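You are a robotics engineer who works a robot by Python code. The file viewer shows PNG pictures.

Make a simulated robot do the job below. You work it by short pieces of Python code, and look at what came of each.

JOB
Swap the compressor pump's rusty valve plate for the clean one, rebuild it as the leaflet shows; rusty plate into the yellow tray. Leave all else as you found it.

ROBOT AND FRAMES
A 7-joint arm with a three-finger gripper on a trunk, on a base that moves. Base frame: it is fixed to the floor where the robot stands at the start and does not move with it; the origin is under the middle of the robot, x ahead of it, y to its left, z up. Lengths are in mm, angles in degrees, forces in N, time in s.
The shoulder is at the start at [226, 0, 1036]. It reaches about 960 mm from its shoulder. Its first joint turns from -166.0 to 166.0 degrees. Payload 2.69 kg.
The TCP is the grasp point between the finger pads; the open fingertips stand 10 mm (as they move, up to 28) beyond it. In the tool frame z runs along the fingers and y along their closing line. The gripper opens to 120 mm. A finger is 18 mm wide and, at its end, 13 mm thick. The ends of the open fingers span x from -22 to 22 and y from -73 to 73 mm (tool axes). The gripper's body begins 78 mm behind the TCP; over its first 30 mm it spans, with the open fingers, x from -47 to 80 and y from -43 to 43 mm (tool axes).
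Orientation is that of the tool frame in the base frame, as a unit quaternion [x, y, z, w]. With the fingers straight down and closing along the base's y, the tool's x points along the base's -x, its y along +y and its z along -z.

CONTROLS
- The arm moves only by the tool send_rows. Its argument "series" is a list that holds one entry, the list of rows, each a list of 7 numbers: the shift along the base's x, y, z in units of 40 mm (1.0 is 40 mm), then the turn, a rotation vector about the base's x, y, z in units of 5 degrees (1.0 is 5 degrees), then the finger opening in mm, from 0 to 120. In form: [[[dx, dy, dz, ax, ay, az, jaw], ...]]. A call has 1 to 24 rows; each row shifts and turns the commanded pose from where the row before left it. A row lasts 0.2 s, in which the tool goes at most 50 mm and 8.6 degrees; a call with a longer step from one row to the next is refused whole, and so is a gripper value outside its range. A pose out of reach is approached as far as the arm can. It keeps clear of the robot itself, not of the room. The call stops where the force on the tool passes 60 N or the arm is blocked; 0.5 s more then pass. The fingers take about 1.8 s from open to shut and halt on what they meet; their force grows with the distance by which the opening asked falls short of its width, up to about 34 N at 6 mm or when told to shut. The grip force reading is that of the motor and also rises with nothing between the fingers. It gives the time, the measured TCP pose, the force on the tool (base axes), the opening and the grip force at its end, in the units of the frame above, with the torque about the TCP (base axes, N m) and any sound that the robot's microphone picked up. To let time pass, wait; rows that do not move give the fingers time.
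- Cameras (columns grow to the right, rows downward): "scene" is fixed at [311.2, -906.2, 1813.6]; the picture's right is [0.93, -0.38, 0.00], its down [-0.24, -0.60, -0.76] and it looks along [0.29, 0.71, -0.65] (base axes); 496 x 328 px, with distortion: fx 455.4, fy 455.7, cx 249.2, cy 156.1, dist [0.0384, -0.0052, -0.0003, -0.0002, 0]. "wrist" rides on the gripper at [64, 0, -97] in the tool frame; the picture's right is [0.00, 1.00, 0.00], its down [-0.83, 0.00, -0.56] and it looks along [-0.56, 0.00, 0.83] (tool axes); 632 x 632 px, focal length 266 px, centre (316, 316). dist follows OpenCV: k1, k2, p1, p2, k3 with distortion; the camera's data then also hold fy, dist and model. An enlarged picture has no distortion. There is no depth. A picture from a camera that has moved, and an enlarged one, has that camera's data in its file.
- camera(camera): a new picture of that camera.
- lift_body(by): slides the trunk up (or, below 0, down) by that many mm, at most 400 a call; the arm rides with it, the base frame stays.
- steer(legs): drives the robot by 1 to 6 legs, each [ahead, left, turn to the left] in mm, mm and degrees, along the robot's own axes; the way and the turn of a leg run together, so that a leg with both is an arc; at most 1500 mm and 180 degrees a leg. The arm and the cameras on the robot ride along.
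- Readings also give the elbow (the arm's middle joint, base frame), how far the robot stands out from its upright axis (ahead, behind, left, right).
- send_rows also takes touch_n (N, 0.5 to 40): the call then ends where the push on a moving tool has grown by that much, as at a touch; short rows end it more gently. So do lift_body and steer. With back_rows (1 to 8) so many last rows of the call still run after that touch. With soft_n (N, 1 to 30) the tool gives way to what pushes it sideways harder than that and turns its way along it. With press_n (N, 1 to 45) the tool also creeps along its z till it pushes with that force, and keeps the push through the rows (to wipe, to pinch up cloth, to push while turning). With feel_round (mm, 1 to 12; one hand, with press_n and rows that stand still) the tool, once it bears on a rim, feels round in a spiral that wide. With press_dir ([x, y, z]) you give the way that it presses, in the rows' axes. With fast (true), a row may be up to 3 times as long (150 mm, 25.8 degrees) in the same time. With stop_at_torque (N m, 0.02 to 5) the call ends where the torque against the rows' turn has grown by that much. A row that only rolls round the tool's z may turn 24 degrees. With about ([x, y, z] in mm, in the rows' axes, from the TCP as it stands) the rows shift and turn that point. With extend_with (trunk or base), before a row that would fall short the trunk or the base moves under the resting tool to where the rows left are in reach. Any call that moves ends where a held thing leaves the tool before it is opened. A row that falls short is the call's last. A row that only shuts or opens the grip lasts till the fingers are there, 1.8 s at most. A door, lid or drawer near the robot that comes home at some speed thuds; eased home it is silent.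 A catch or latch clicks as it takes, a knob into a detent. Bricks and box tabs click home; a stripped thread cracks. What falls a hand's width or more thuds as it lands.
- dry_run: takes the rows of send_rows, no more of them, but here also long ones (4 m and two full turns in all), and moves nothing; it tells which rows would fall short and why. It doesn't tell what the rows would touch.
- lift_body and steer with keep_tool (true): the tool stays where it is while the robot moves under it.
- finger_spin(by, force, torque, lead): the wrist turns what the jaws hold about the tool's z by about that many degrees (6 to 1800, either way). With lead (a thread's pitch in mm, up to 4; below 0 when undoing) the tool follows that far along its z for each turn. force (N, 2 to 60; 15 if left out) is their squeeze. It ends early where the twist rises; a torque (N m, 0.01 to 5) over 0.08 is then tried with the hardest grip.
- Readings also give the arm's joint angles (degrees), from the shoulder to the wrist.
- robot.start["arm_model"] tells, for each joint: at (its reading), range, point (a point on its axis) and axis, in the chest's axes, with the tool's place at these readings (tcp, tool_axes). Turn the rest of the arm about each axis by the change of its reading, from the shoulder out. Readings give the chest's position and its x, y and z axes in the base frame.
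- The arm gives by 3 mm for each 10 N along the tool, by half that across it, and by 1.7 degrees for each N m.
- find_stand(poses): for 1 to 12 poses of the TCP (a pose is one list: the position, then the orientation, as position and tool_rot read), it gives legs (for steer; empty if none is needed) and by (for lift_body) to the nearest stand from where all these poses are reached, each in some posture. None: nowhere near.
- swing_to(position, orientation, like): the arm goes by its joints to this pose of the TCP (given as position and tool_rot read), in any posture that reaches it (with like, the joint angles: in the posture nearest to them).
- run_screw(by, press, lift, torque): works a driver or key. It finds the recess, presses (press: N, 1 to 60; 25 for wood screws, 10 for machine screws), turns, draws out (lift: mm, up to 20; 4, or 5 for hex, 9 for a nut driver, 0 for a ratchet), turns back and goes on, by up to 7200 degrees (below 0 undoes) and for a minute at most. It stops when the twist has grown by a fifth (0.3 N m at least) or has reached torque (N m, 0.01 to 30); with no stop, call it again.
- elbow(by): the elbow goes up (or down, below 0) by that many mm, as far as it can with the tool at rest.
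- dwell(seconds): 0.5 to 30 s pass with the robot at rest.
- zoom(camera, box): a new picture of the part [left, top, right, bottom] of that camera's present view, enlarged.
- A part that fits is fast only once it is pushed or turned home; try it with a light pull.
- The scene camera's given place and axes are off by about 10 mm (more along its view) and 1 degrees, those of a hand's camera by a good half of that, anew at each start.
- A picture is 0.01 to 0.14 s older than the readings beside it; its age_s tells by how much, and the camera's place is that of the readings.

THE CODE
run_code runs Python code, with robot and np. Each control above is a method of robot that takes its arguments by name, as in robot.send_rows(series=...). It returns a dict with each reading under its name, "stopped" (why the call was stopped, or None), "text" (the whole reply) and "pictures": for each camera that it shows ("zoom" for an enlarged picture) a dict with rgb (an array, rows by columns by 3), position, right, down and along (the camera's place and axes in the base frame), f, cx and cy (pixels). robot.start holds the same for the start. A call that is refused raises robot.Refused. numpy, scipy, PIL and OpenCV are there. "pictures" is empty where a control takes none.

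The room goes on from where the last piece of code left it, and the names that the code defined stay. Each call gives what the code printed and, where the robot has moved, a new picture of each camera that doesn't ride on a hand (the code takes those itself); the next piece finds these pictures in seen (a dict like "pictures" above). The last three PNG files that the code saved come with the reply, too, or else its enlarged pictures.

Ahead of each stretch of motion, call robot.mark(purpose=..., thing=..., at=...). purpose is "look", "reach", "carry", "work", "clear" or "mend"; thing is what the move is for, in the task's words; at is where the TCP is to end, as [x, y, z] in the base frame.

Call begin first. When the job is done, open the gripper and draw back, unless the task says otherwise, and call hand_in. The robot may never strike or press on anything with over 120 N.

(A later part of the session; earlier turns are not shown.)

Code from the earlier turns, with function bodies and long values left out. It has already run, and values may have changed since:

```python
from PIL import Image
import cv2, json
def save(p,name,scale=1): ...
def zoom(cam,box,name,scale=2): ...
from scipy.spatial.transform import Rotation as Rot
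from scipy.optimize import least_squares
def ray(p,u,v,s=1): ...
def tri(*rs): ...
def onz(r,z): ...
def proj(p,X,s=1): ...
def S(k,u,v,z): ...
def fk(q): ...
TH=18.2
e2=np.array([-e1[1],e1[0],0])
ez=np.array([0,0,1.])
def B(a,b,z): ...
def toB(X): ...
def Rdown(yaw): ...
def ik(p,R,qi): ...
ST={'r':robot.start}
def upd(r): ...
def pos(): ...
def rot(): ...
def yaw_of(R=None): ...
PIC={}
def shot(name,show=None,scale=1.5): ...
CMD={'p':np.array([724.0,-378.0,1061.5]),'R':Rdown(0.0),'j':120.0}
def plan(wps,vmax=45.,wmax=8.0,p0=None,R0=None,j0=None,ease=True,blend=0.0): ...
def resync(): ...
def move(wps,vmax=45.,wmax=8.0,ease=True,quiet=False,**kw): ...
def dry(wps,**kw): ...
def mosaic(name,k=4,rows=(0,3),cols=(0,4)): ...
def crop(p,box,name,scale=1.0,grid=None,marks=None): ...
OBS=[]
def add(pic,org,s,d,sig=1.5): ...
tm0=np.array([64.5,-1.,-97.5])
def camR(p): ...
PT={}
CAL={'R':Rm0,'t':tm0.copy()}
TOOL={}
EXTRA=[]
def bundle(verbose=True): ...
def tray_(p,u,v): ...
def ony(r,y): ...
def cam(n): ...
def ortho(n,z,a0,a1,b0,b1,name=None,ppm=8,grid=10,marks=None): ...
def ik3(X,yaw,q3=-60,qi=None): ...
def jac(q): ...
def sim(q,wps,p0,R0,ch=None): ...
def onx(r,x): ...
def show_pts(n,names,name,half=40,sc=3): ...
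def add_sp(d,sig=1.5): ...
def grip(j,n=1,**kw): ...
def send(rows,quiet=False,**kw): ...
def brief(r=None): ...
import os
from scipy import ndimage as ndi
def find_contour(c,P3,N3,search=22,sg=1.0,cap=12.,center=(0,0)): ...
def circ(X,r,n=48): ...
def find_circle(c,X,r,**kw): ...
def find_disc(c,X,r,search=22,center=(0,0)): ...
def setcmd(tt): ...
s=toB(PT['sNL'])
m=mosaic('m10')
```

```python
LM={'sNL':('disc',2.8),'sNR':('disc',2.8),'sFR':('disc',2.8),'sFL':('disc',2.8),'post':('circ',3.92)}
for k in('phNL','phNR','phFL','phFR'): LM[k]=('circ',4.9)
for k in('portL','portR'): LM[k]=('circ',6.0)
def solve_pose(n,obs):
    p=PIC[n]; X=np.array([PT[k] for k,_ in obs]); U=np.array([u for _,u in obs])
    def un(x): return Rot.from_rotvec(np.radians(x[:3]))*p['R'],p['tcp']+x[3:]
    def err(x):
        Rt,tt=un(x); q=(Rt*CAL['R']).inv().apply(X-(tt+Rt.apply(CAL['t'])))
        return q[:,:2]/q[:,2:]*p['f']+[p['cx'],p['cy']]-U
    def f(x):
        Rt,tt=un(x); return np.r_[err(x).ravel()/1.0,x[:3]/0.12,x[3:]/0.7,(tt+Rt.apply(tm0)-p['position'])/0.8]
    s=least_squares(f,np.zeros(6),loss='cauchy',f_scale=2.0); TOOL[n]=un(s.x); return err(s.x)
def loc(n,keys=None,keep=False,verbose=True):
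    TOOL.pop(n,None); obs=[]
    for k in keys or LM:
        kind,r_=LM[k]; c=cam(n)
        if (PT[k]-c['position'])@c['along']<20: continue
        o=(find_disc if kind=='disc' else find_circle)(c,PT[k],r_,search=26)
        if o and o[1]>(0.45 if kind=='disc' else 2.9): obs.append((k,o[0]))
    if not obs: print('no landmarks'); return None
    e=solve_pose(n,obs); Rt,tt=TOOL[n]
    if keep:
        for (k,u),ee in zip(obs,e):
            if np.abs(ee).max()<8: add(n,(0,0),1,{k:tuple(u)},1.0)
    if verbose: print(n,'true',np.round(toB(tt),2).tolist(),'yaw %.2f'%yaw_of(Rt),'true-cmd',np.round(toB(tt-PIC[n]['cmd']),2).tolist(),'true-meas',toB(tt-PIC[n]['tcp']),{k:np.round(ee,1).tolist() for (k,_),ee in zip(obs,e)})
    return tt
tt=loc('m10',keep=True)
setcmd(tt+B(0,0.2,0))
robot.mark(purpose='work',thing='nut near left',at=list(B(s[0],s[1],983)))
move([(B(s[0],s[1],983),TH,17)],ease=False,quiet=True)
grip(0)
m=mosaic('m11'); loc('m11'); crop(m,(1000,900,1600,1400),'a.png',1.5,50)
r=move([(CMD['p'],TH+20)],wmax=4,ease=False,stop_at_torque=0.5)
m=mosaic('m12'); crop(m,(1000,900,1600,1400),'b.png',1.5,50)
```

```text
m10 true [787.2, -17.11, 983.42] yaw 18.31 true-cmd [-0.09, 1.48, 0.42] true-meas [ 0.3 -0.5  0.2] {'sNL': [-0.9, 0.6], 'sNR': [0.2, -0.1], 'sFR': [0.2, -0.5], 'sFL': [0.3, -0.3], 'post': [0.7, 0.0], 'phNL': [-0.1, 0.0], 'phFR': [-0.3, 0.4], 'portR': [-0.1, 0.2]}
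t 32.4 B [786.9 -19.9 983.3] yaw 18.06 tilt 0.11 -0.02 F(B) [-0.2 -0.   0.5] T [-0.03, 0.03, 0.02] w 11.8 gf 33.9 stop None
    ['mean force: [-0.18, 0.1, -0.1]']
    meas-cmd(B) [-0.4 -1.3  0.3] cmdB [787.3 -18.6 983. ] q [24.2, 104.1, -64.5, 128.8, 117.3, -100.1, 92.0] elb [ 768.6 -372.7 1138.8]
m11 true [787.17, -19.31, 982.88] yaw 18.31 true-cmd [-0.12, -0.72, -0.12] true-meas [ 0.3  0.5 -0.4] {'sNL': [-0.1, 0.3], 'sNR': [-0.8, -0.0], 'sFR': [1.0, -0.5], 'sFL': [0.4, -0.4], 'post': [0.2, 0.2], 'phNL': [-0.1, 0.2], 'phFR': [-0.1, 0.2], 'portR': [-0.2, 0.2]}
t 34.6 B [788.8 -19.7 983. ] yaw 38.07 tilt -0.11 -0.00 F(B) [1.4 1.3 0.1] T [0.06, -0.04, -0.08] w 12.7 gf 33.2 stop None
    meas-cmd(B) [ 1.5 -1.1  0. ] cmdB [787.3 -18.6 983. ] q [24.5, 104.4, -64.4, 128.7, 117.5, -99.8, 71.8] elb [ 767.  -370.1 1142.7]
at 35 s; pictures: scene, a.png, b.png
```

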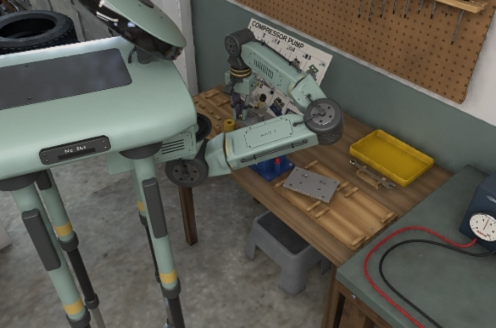

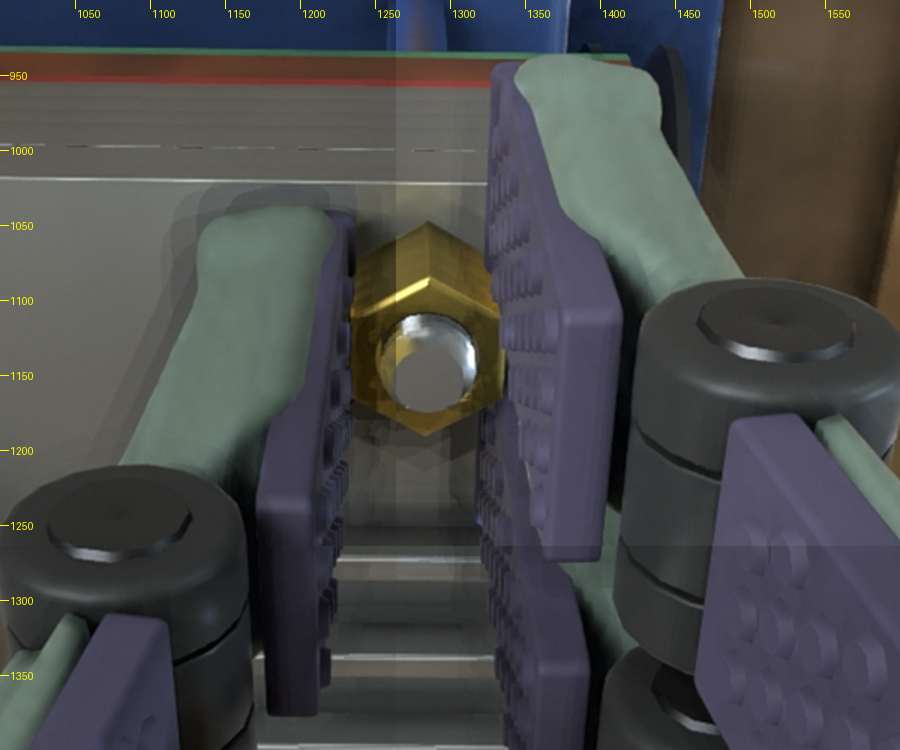

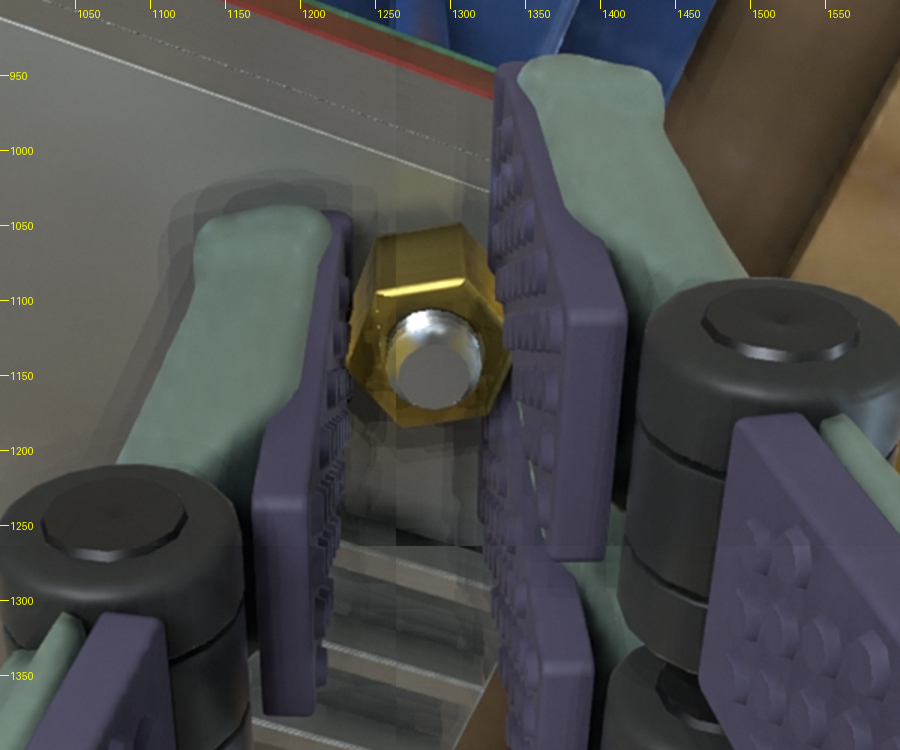

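```python
loc('m12',keep=True)
print(toB(PT['ring']),toB(PT['spscrew']))
robot.mark(purpose='clear',thing='nut near left',at=list(B(s[0],s[1],1020)))
grip(26,quiet=True)
robot.mark(purpose='reach',thing='spanner',at=list(B(1023,-384,900)))
wps=[(B(s[0],s[1],1015),TH+22,28,20),(B(850,-130,1030),TH+50,32),(B(950,-290,990),TH+80,36),(B(1023,-384,905),TH+90,36)]
dry(wps)
move(wps)
m=mosaic('m13'); crop(m,(0,0,2528,1896),'a.png',0.5,200); crop(m,(1000,500,1600,1600),'b.png',1.0,100)
```

```text
m12 true [787.83, -19.66, 982.88] yaw 37.83 true-cmd [0.54, -1.07, -0.12] true-meas [-1.  -0.  -0.1] {'sNL': [0.2, 0.4], 'sNR': [-1.0, -1.0], 'sFR': [1.0, -0.5], 'sFL': [0.4, 0.0], 'post': [-0.8, 0.9], 'phNL': [0.2, 0.6], 'portL': [-0.2, 0.0]}
[1023.5 -308.6  824.3] [1022.6 -385.   804.4]
14 every row is in reach
t 39.1 B [1021.8 -384.3  907.4] yaw 107.98 tilt 0.00 0.00 F(B) [-0.3 -0.1  0. ] T [0.01, 0.02, 0.0] w 35.6 gf 0.1 stop None
    meas-cmd(B) [-1.2 -0.3  2.4] cmdB [1023. -384.  905.] q [46.5, 96.9, -82.2, 83.3, 96.1, -98.6, -70.3] elb [ 675.9 -469.9 1084.7]
at 39 s; pictures: scene, a.png, b.png
```

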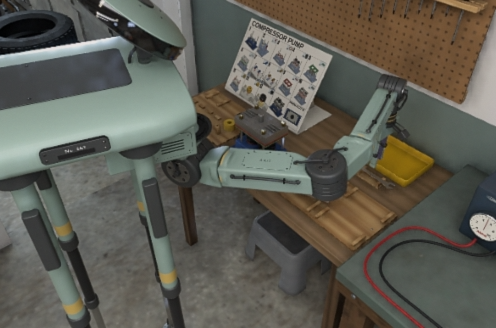

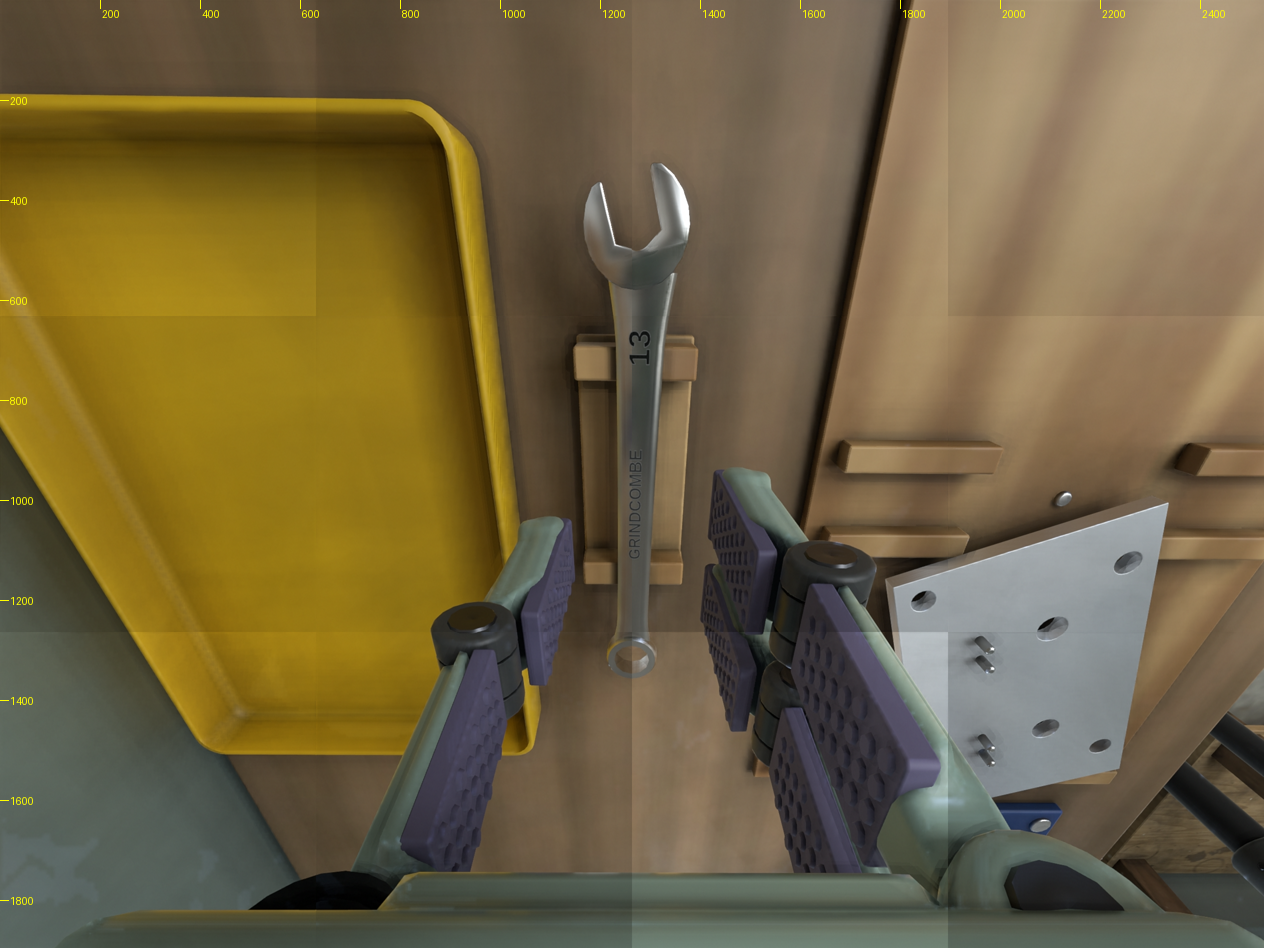

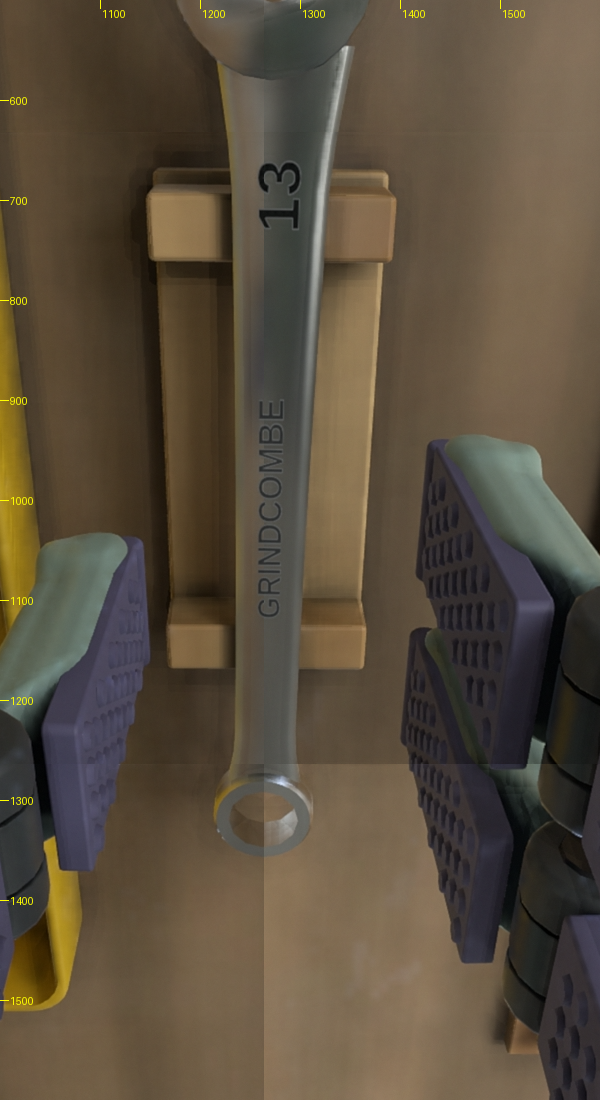

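```python
loc('m13',keys=['phNL','phNR','phFL','phFR','portL','portR'],keep=True)
rz=zoom('wrist',[292,305,340,353],'a.png',1.3)
show_pts('m13',['ring','pcNR','pcNL','pcFR','boltNR','phNR','phFR','portL'],'b.png',half=60,sc=2)
zoom('scene',[335,145,418,200],'c.png') and None
```

```text
m13 true [1022.03, -384.62, 906.5] yaw 108.09 true-cmd [-0.97, -0.62, 1.5] true-meas [ 0.2 -0.4 -0.9] {'phNL': [0.7, 0.2], 'phNR': [-0.1, 1.0], 'phFR': [-0.6, -1.9], 'portL': [0.4, -0.4], 'portR': [-0.4, -0.3]}
at 39 s; pictures: a.png, b.png, c.png
```

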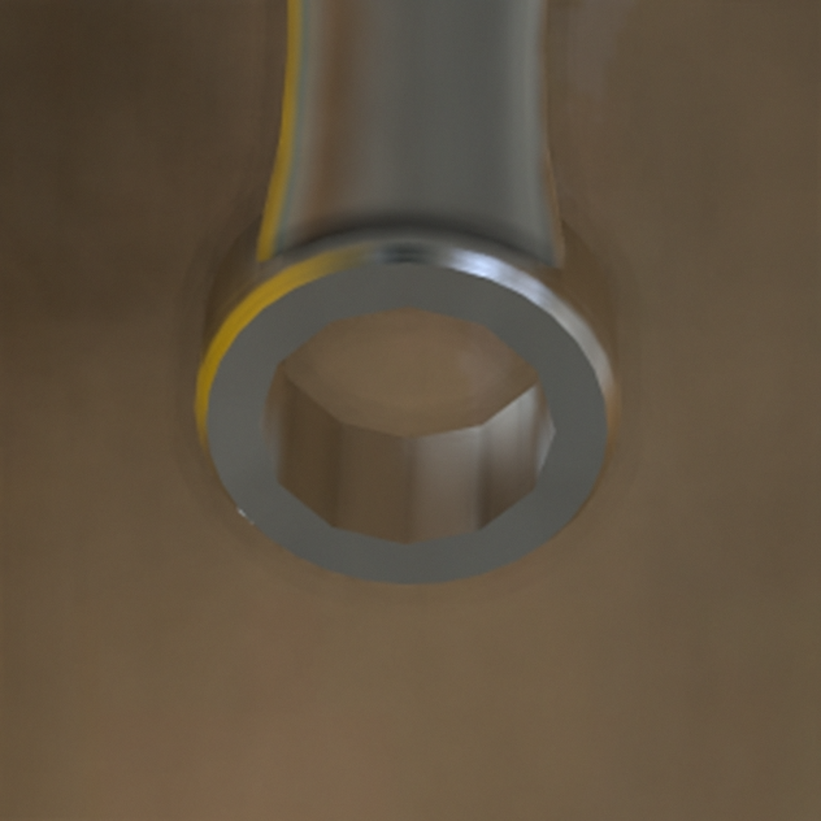

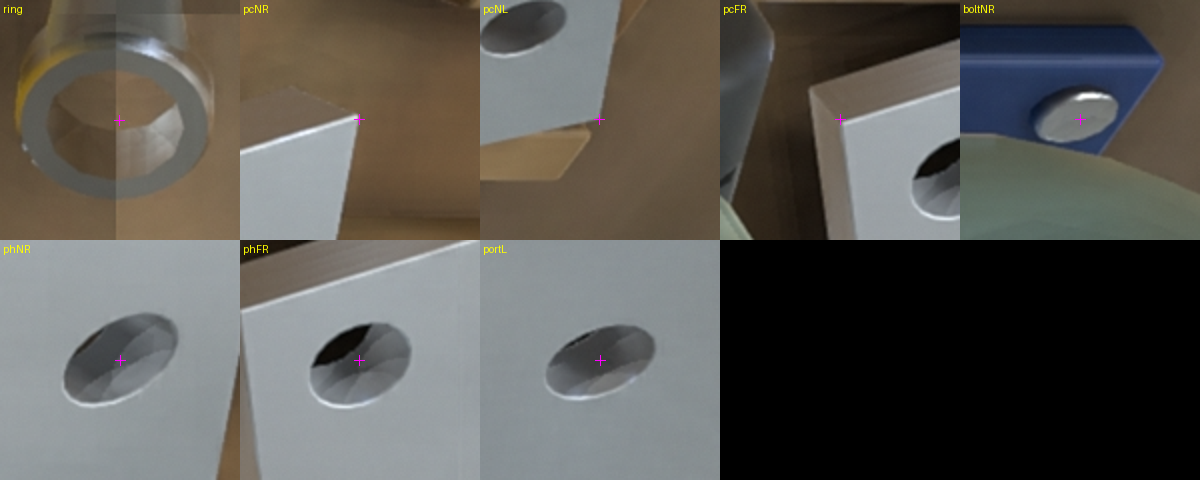

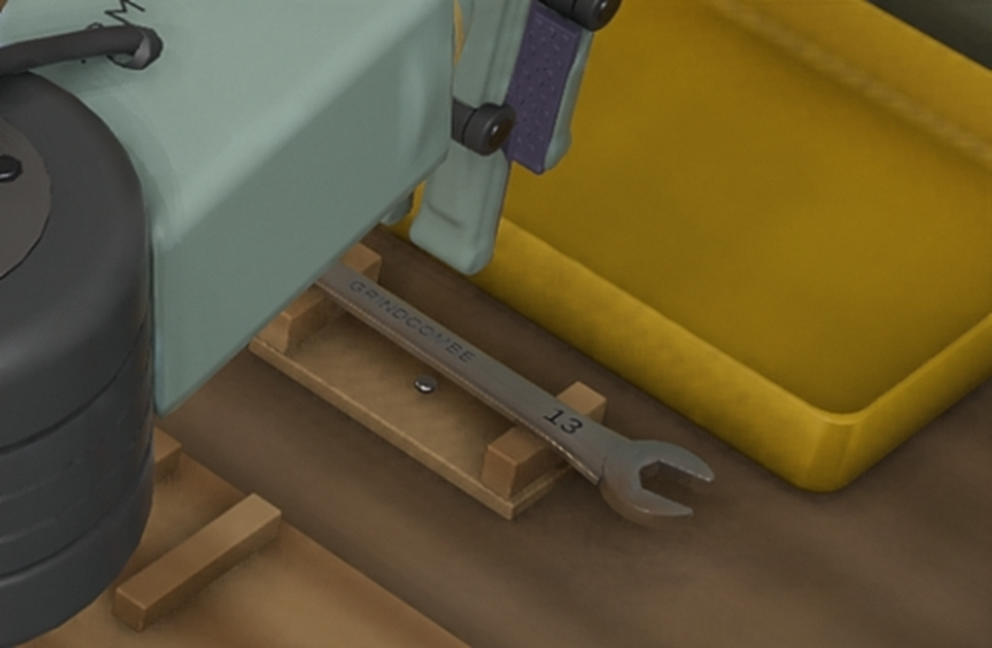

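```python
add_sp(dict(ring=(115,122),pcNR=(358,116),pcNL=(601,119),pcFR=(841,123),boltNR=(1078,115)),1.0)
add('s_span',(0,0),2,dict(t1=(556,414),t3=(572,427)),1.5)
add('m13',(1000,500),1.0,dict(t1=(278,218),t3=(279,180)),3)
bundle()
def zcam(z,n):
    c=cam(n); c.update(rgb=z['rgb'],f=z['f'],cx=z['cx'],cy=z['cy']); return c
zr=PT['ring'][2]; print('ring',toB(PT['ring']),toB(PT['t1']),toB(PT['t3']),toB(PT['spscrew']))
c=zcam(rz,'m13')
V=np.array([toB(onz(ray(c,u,v,1.3),zr)) for u,v in [(410,308),(485,323),(540,371),(555,430),(536,487),(480,528),(407,543),(335,526),(279,484),(262,425),(282,365),(337,322)]])
cc=V.mean(0); print(cc,np.round(np.linalg.norm(V-cc,axis=1),2).tolist(),np.degrees(np.arctan2((V-cc)[:,1],(V-cc)[:,0])))
o,d=ray(c,408,437,1.3); t=(toB(onz(ray(c,407,543,1.3),zr))[1]-o@e2)/(d@e2); print('ring bottom',toB(o+t*d))
oz=zoom('wrist',[282,75,354,147],'t.png',1); os.remove('t.png')
ortho(zcam(oz,'m13'),zr-1,1003,1043,-485,-440,'a.png',20,5)
ortho('m13',zr-2,995,1050,-490,-290,'b.png',6,10)
```

```text
m2 rms 0.70 []
m3 rms 0.78 []
s_pump rms 0.84 [('sNL', [0.4, -2.3]), ('dip', [2.1, 0.5])]
s_plate rms 0.53 []
s_left rms 0.45 []
s_right rms 0.71 []
s_span rms 0.64 []
m4 rms 0.31 []
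m5 rms 0.22 []
m8 rms 0.45 []
m9 rms 0.26 []
m10 rms 0.32 []
m12 rms 0.45 []
m13 rms 0.45 []
handeye [-0.22, 0.16, -0.16, -2.01, -1.08, -4.97] sd [0.09, 0.06, 0.08, 0.44, 0.37, 0.99] scene [0.23, 0.04, 0.49, 10.63, 5.89, -3.02]
m10 [0.01, -0.02, 0.13, 0.46, -0.36, 0.27]
m12 [0.08, -0.12, -0.22, -0.96, -0.16, -0.05]
m13 [-0.05, -0.0, 0.06, -0.16, 0.3, -0.85]
m2 [0.03, -0.08, -0.07, -0.71, -0.84, 0.02]
m3 [-0.01, 0.04, -0.06, -0.32, 0.53, 0.26]
m4 [0.08, 0.0, 0.02, 0.66, 0.91, 0.58]
m5 [0.03, 0.04, 0.07, -0.16, 0.75, 0.5]
m8 [0.01, 0.12, 0.1, -0.3, -1.2, 0.01]
m9 [0.0, 0.1, -0.09, -0.6, -1.23, -0.57]
ring [1023.3 -308.1  824.6] [1021.3 -424.3  822.2] [1021.2 -429.6  821.2] [1022.1 -384.3  805. ]
[1023.4 -307.6  824.6] [7.41, 7.52, 7.47, 7.41, 7.55, 7.46, 7.48, 7.42, 7.58, 7.45, 7.48, 7.47] [ -90.3 -120.3 -151.8  178.6  149.5  119.4   89.3   59.1   28.7   -1.   -31.4  -61.2]
ring bottom [1023.4 -300.1  815.6]
at 39 s; pictures: a.png, b.png
```

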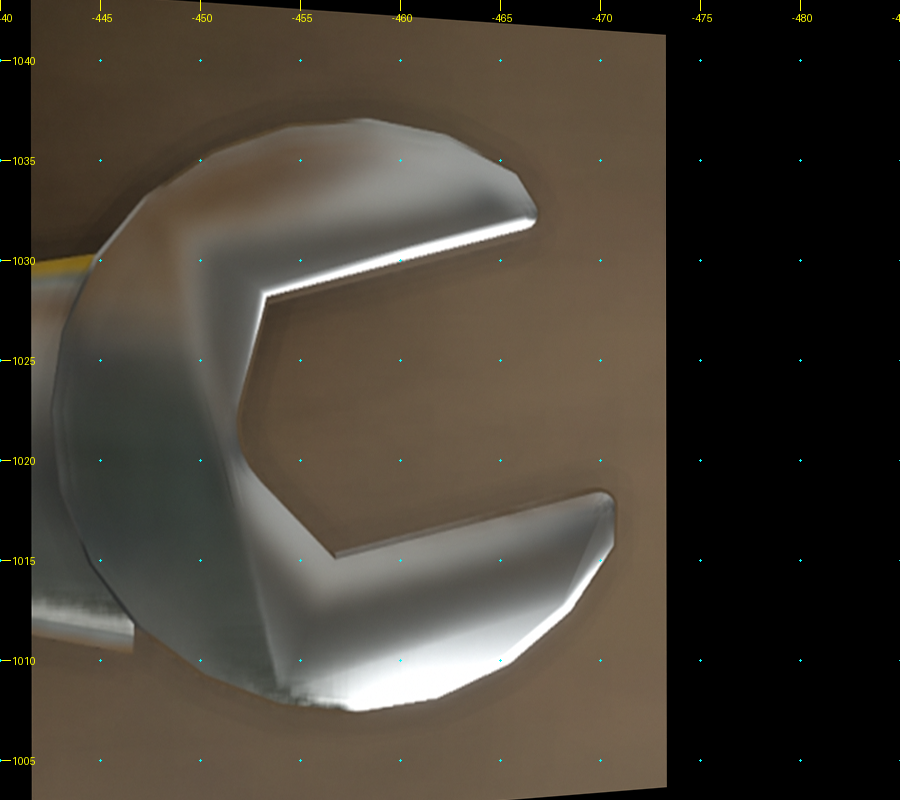

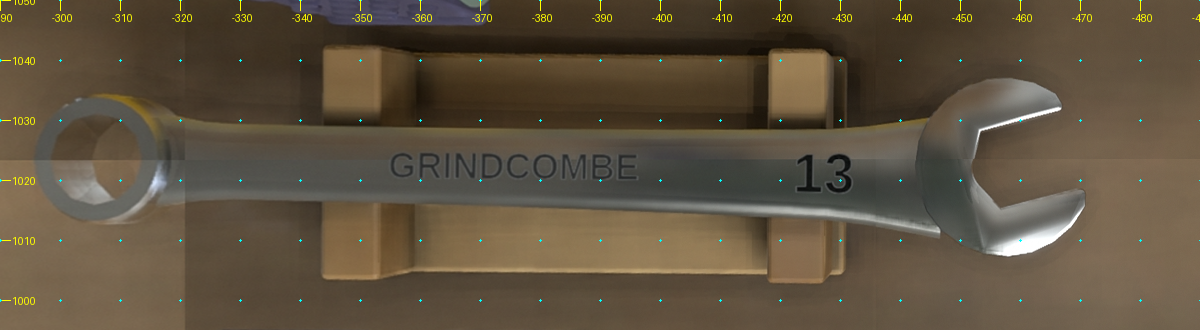

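```python
print('tray wall',toB(onz(ray(cam('m13'),1012,1000),825)),toB(onz(ray(cam('m13'),1035,1000),798)))
setcmd(CMD['p']+B(-0.6,0,0.8))
robot.mark(purpose='reach',thing='spanner',at=list(B(1022.4,-382,840.5)))
move([(B(1022.4,-382,865),TH+89.6,28),(B(1022.4,-382,840.5),TH+89.6,26,12)],vmax=22)
m=mosaic('m14'); crop(m,(900,0,1700,1500),'a.png',0.7,100)
c=cam('m14'); print(toB(c['position']))
for k in('phNR','phFR','portR','portL'): print(k,find_circle(c,PT[k],LM[k][1]))
```

```text
tray wall [1068.5 -379.3  825. ] [1070.3 -369.5  798. ]
t 40.8 B [1023.5 -384.3  840.4] yaw 107.82 tilt -0.16 0.03 F(B) [ 1.2 -0.6  0. ] T [-0.02, -0.04, 0.01] w 26.4 gf 0.1 stop None
    meas-cmd(B) [ 1.1 -2.3 -0.1] cmdB [1022.4 -382.   840.5] q [46.9, 92.1, -86.4, 85.0, 91.9, -94.0, -69.8] elb [ 674.1 -474.2 1052.3]
[1025.4 -446.8  942.8]
phNR None
phFR (array([2053.9, 1414.3]), np.float64(3.3406572332916897), array([-1.6, -5.8]))
portR (array([2384. , 1476.3]), np.float64(3.1402676445488495), array([-3. , -5.8]))
portL (array([2322.3, 1693.3]), np.float64(3.2778174567112437), array([-3.4, -4.6]))
at 41 s; pictures: scene, a.png
```

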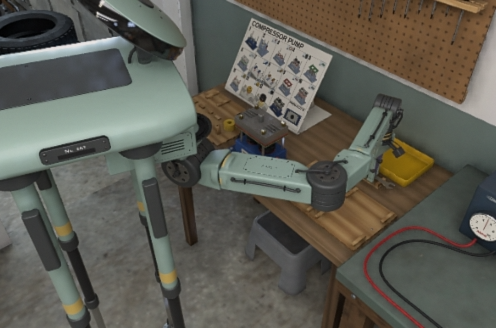

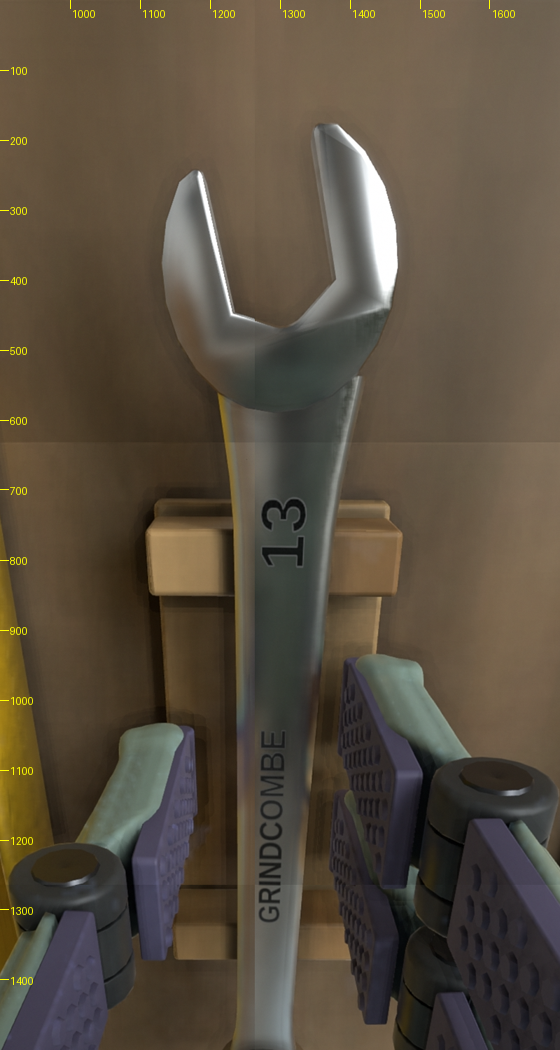

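```python
loc('m14',keys=['phFR','portR','portL'],keep=True)
grip(0)
SPAN_SPOT=(CMD['p'].copy(),CMD['R'])
m=mosaic('m15'); loc('m15',keys=['phFR','portR','portL'])
robot.mark(purpose='carry',thing='spanner',at=list(B(887,-228,1000)))
move([(CMD['p']+[0,0,22],None)],vmax=10)
m=mosaic('m16'); crop(m,(900,0,1700,1700),'a.png',0.6,100); crop(PIC['m15'],(900,0,1700,1700),'b.png',0.6,100)
zoom('scene',[335,140,418,195],'c.png') and None
```

```text
m14 true [1023.37, -383.62, 841.05] yaw 107.87 true-cmd [0.97, -1.62, 0.55] true-meas [-0.1  0.7  0.6] {'phFR': [-0.6, -0.0], 'portR': [-0.0, 0.3], 'portL': [0.6, -0.3]}
t 41.5 B [1023.4 -384.4  840.4] yaw 107.82 tilt -0.16 0.03 F(B) [ 0.  -0.6  0. ] T [-0.02, -0.03, -0.02] w 13.7 gf 30.3 stop None
    ['mean force: [-0.25, -0.23, 0.03]']
    meas-cmd(B) [ 1.  -2.4 -0.1] cmdB [1022.4 -382.   840.5] q [46.9, 92.1, -86.4, 85.0, 91.9, -94.0, -69.7] elb [ 674.1 -474.2 1052.3]
m15 true [1023.25, -383.68, 841.12] yaw 107.86 true-cmd [0.85, -1.68, 0.62] true-meas [-0.2  0.7  0.7] {'phFR': [-0.6, -0.0], 'portR': [0.1, 0.3], 'portL': [0.5, -0.2]}
t 42.8 B [1024.2 -383.5  862.4] yaw 107.98 tilt -0.13 0.19 F(B) [-0.6  0.2 -0.8] T [0.0, -0.01, -0.03] w 13.7 gf 34.2 stop None
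    meas-cmd(B) [ 1.8 -1.5 -0.1] cmdB [1022.4 -382.   862.5] q [46.6, 93.4, -84.6, 84.5, 93.0, -95.9, -69.8] elb [ 675.9 -472.1 1062.1]
at 43 s; pictures: scene, a.png, b.png, c.png
```

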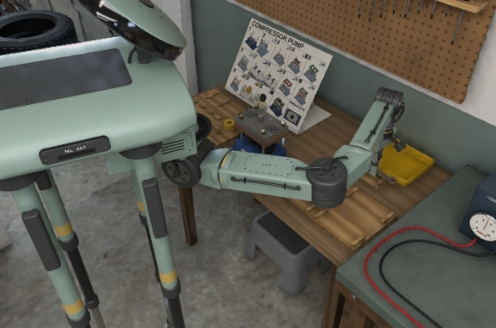

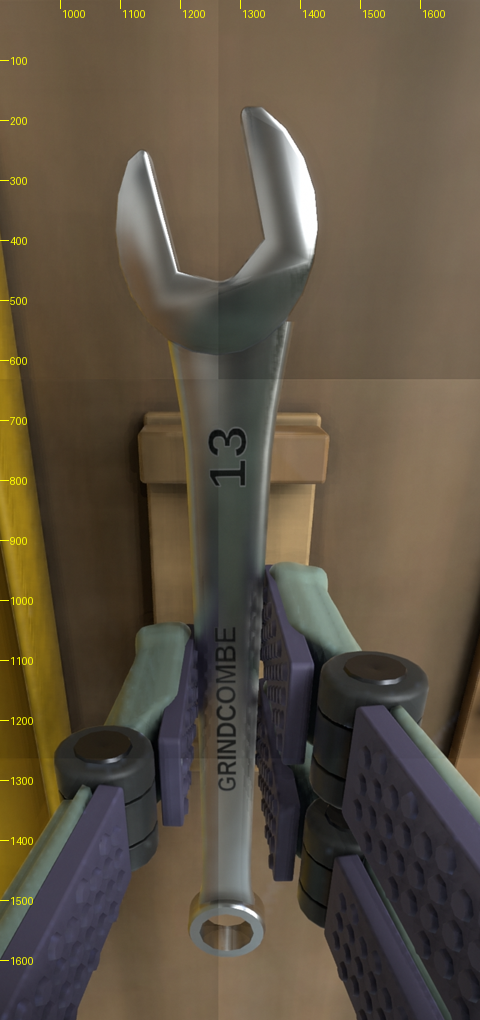

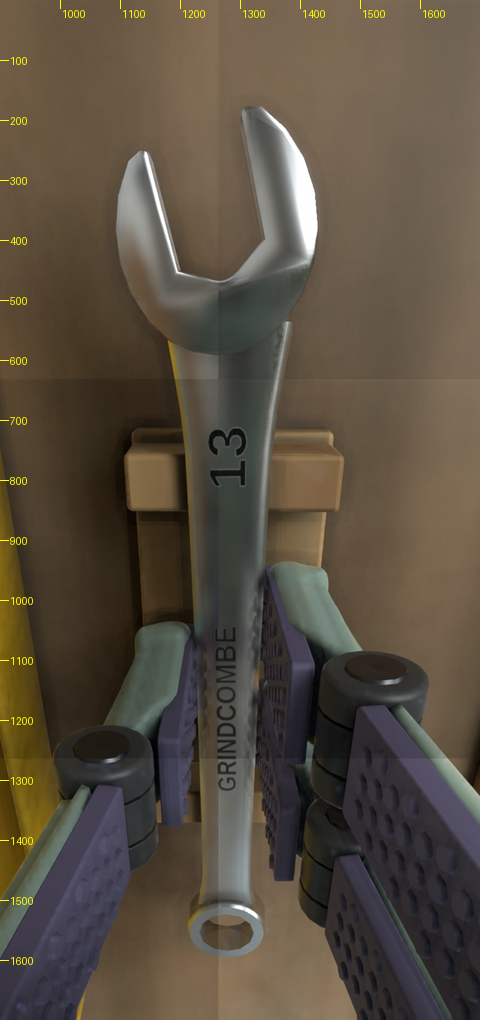

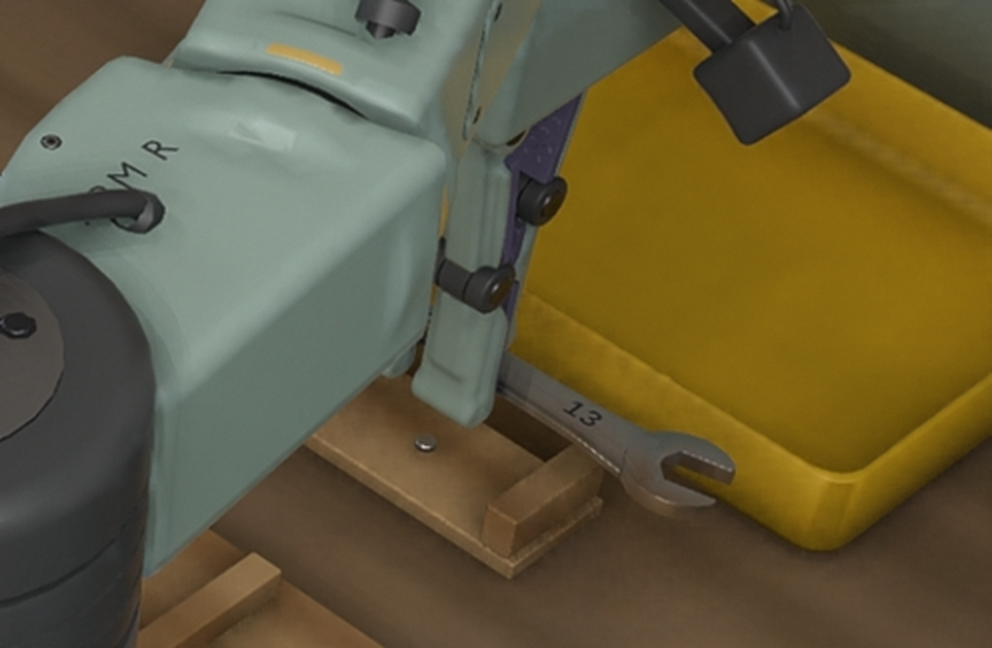

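```python
def tcam(p):
    M=CAL['R'].as_matrix(); return dict(rgb=p['rgb'],position=CAL['t'].copy(),right=M[:,0],down=M[:,1],along=M[:,2],f=p['f'],cx=p['cx'],cy=p['cy'])
def tortho(p,z,x0,x1,y0,y1,name=None,ppm=20,grid=5,polys=None):
    """tool-frame view: up=+x, right=+y"""
    from PIL import ImageDraw
    c=tcam(p); H=int((x1-x0)*ppm);W=int((y1-y0)*ppm)
    xx=x1-(np.arange(H)+.5)/ppm; yy=y0+(np.arange(W)+.5)/ppm
    X=np.stack(np.broadcast_arrays(xx[:,None],yy[None,:],z),-1); uv=(proj(c,X)-.5).astype(np.float32)
    im=cv2.remap(c['rgb'],uv[...,0],uv[...,1],cv2.INTER_CUBIC)
    if name:
        I=Image.fromarray(im); d=ImageDraw.Draw(I)
        for a in range(int(np.ceil(x0/grid))*grid,int(x1)+1,grid):
            y=(x1-a)*ppm; d.text((2,y-5),str(a),fill=(255,255,0))
            for b in range(int(np.ceil(y0/grid))*grid,int(y1)+1,grid):
                x=(b-y0)*ppm; d.point([(x,y),(x+1,y),(x-1,y),(x,y+1),(x,y-1)],fill=(0,255,255))
        for b in range(int(np.ceil(y0/grid))*grid,int(y1)+1,grid): d.text(((b-y0)*ppm-6,2),str(b),fill=(255,255,0))
        for pl in polys or []: d.line([((q[1]-y0)*ppm,(x1-q[0])*ppm) for q in pl],fill=(255,0,255))
        I.save(name)
    return im
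def jz():
    return robot.zoom(camera='wrist',box=[255,30,395,170])['pictures']['zoom']
JZ0=jz(); tortho(JZ0,18,56,92,-20,18,'a.png',24)
add('m13',(0,0),1,{'jawA':tuple(proj(cam('m13'),B(1028.1,-453.2,823.6)))}); 
print(toB(tri(ray(cam('m13'),*proj(cam('m13'),B(1028.2,-453.2,823.6))),ray(cam('m14'),900+233/.7,314/.7),ray(cam('s_span'),657,459,2))[0]))
OBS.pop()
```

```text
[1027.9 -453.2  821.9]
at 43 s; pictures: a.png
```

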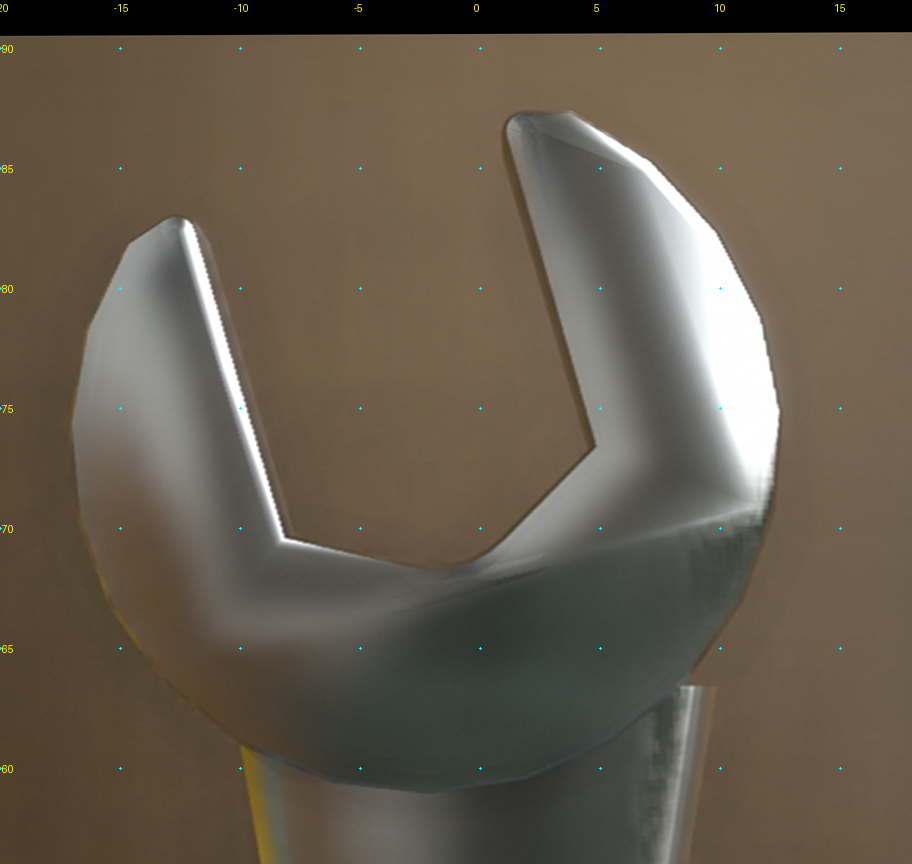

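```python
JAW={'p':np.array([76.9,-3.2,21.]),'ang':16.1}
def wdir(a): return np.array([np.cos(np.radians(a)),np.sin(np.radians(a)),0])
def sp_pose(k,alpha,back=0.,z=958.8,lat=0.):
    """alpha: world direction of the jaw's opening"""
    yaw=alpha-180-JAW['ang']; c=PT[k].copy(); c[2]=z
    return c-back*wdir(alpha)+lat*wdir(alpha+90)-Rdown(yaw).apply(JAW['p']),yaw
HEX={k:TH-0.3 for k in('sNR','sNL','sFR','sFL')}
al=HEX['sFR']+120
p,y=sp_pose('sFR',al,18); print(toB(p),y-TH)
robot.mark(purpose='carry',thing='spanner',at=list(p))
wps=[(B(1010,-370,940),TH+60),(B(950,-300,1010),TH-20),(p+[0,0,28],y),(p,y,None,10)]
rows,_=plan(wps); print(len(rows)); dry(wps)
move(wps)
m=mosaic('m17'); loc('m17',keep=True); crop(m,(0,0,2528,1896),'a.png',0.5,200)
def jawview(name='b.png',z=19):
    zz=robot.zoom(camera='wrist',box=[230,0,400,170])['pictures']['zoom']; tortho(zz,z,56,104,-25,20,name,18); return zz
zz=jawview()
```

```text
[ 892.3 -227.6  979.8] -76.39999999999999
25
25 every row is in reach
t 48.5 B [ 894.5 -227.1  978.9] yaw -58.00 tilt 0.00 0.00 F(B) [-0.2 -0.  -0.2] T [-0.01, -0.01, 0.0] w 13.7 gf 33.8 stop None
    meas-cmd(B) [ 2.2  0.6 -0.9] cmdB [ 892.3 -227.6  979.8] q [53.6, 110.7, -74.5, 115.2, 115.4, -94.4, 123.4] elb [ 628.8 -469.5 1171.5]
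m17 true [893.9, -227.37, 980.1] yaw -57.98 true-cmd [1.6, 0.23, 0.3] true-meas [-0.6 -0.3  1.2] {'phNL': [-0.4, 0.2], 'phNR': [-0.1, 0.6], 'phFL': [-0.2, -0.3], 'portL': [0.1, -0.2], 'portR': [0.1, -0.1]}
at 49 s; pictures: scene, a.png, b.png
```

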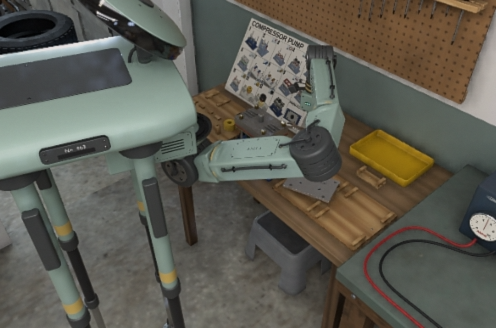

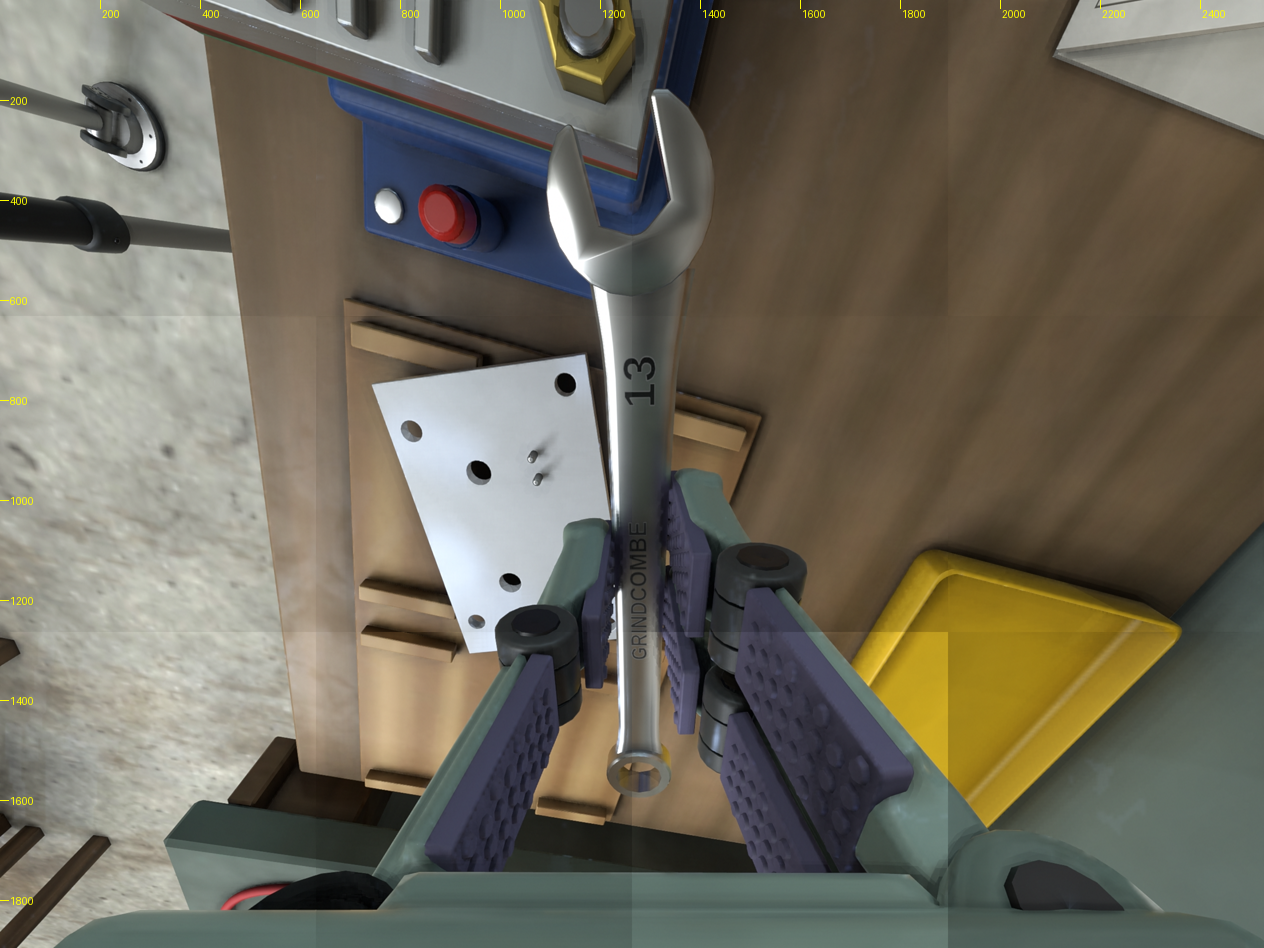

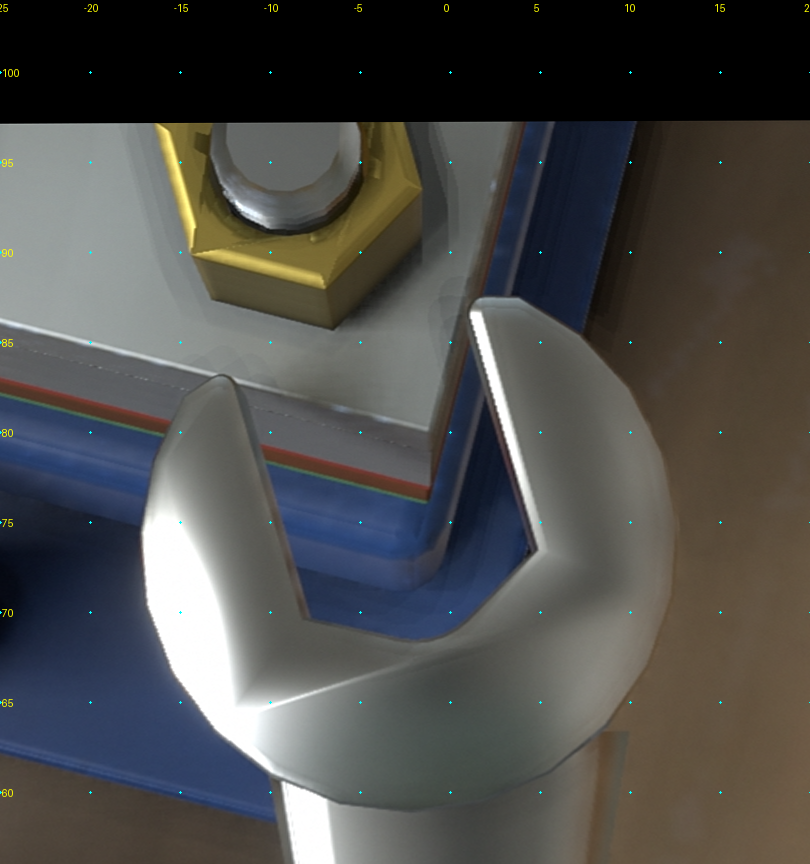

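```python
robot.mark(purpose='work',thing='nut far right',at=list(sp_pose('sFR',al,0)[0]))
p,y=sp_pose('sFR',al,0,lat=0.7)
r=move([(p,y)],vmax=4.5,ease=False,touch_n=8)
zz=jawview('a.png')
```

```text
t 49.9 B [ 884.6 -213.1  980.5] yaw -58.15 tilt -0.01 -0.16 F(B) [ 0.4  1.1 -0.6] T [-0.01, 0.01, 0.01] w 13.7 gf 34.4 stop None
    meas-cmd(B) [ 1.8 -0.7  0.7] cmdB [ 882.8 -212.3  979.8] q [53.2, 111.2, -73.7, 117.4, 116.2, -93.9, 126.3] elb [ 630.4 -465.5 1177.9]
at 50 s; pictures: scene, a.png
```

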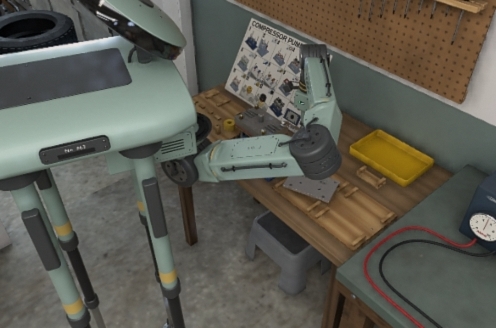

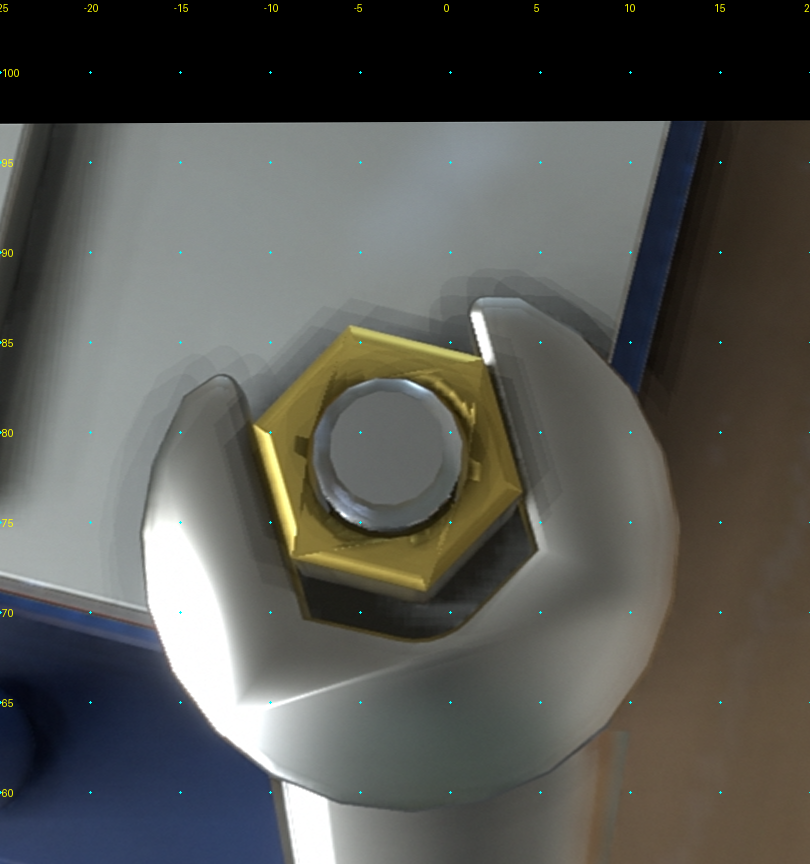

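```python
def nut_torque(c):
    r=ST['r']; F=np.array(r['wrist_force']); return r['torque'][2]+np.cross((pos()-c)/1000,F)[2]
def arc_rows(c,deg,step=4.,ease=False):
    n=int(np.ceil(abs(deg)/step-1e-6)); p=CMD['p'].copy(); rows=[]
    for i in range(n):
        Rz=Rot.from_euler('z',deg/n,degrees=True); pn=c+Rz.apply(p-c); rows.append([float(x) for x in np.r_[(pn-p)/40,0,0,deg/n/5,CMD['j']]]); p=pn
    return rows
cN=CMD['p']+CMD['R'].apply([78.25,-3.5,21]); print(toB(cN-PT['sFR']))
move([(CMD['p']+1.3*wdir(al),None)],ease=False,quiet=True)
cN=cN; tot=0; prev=0
for i in range(5):
    r=send(arc_rows(cN,3,3),quiet=True); tot+=3; t=nut_torque(cN)
    print(tot,'yaw',round(yaw_of()-y,2),'F',r['wrist_force'],'Tz',r['torque'][2],'nut torque %.2f'%t,'w',r['grip_width'],r['stopped'],[l for l in r['text'].split('\n') if 'heard' in l])
    if r['stopped'] or (abs(t)<abs(prev)-0.05 and abs(prev)>0.2) or abs(t)>2.5: break
    prev=t
zz=jawview('a.png')
```

```text
[-1.2  0.9 -9.9]
3 yaw 2.51 F [1.5, -0.7, -0.7] Tz -0.28 nut torque -0.22 w 13.7 None []
6 yaw 5.07 F [-1.9, -5.0, -1.6] Tz -0.48 nut torque -0.85 w 13.7 None []
9 yaw 7.99 F [-3.3, -4.6, -3.1] Tz -0.44 nut torque -0.87 w 13.7 None []
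12 yaw 11.53 F [-3.2, -4.7, -0.6] Tz -0.31 nut torque -0.75 w 13.7 None []
at 53 s; pictures: scene, a.png
```

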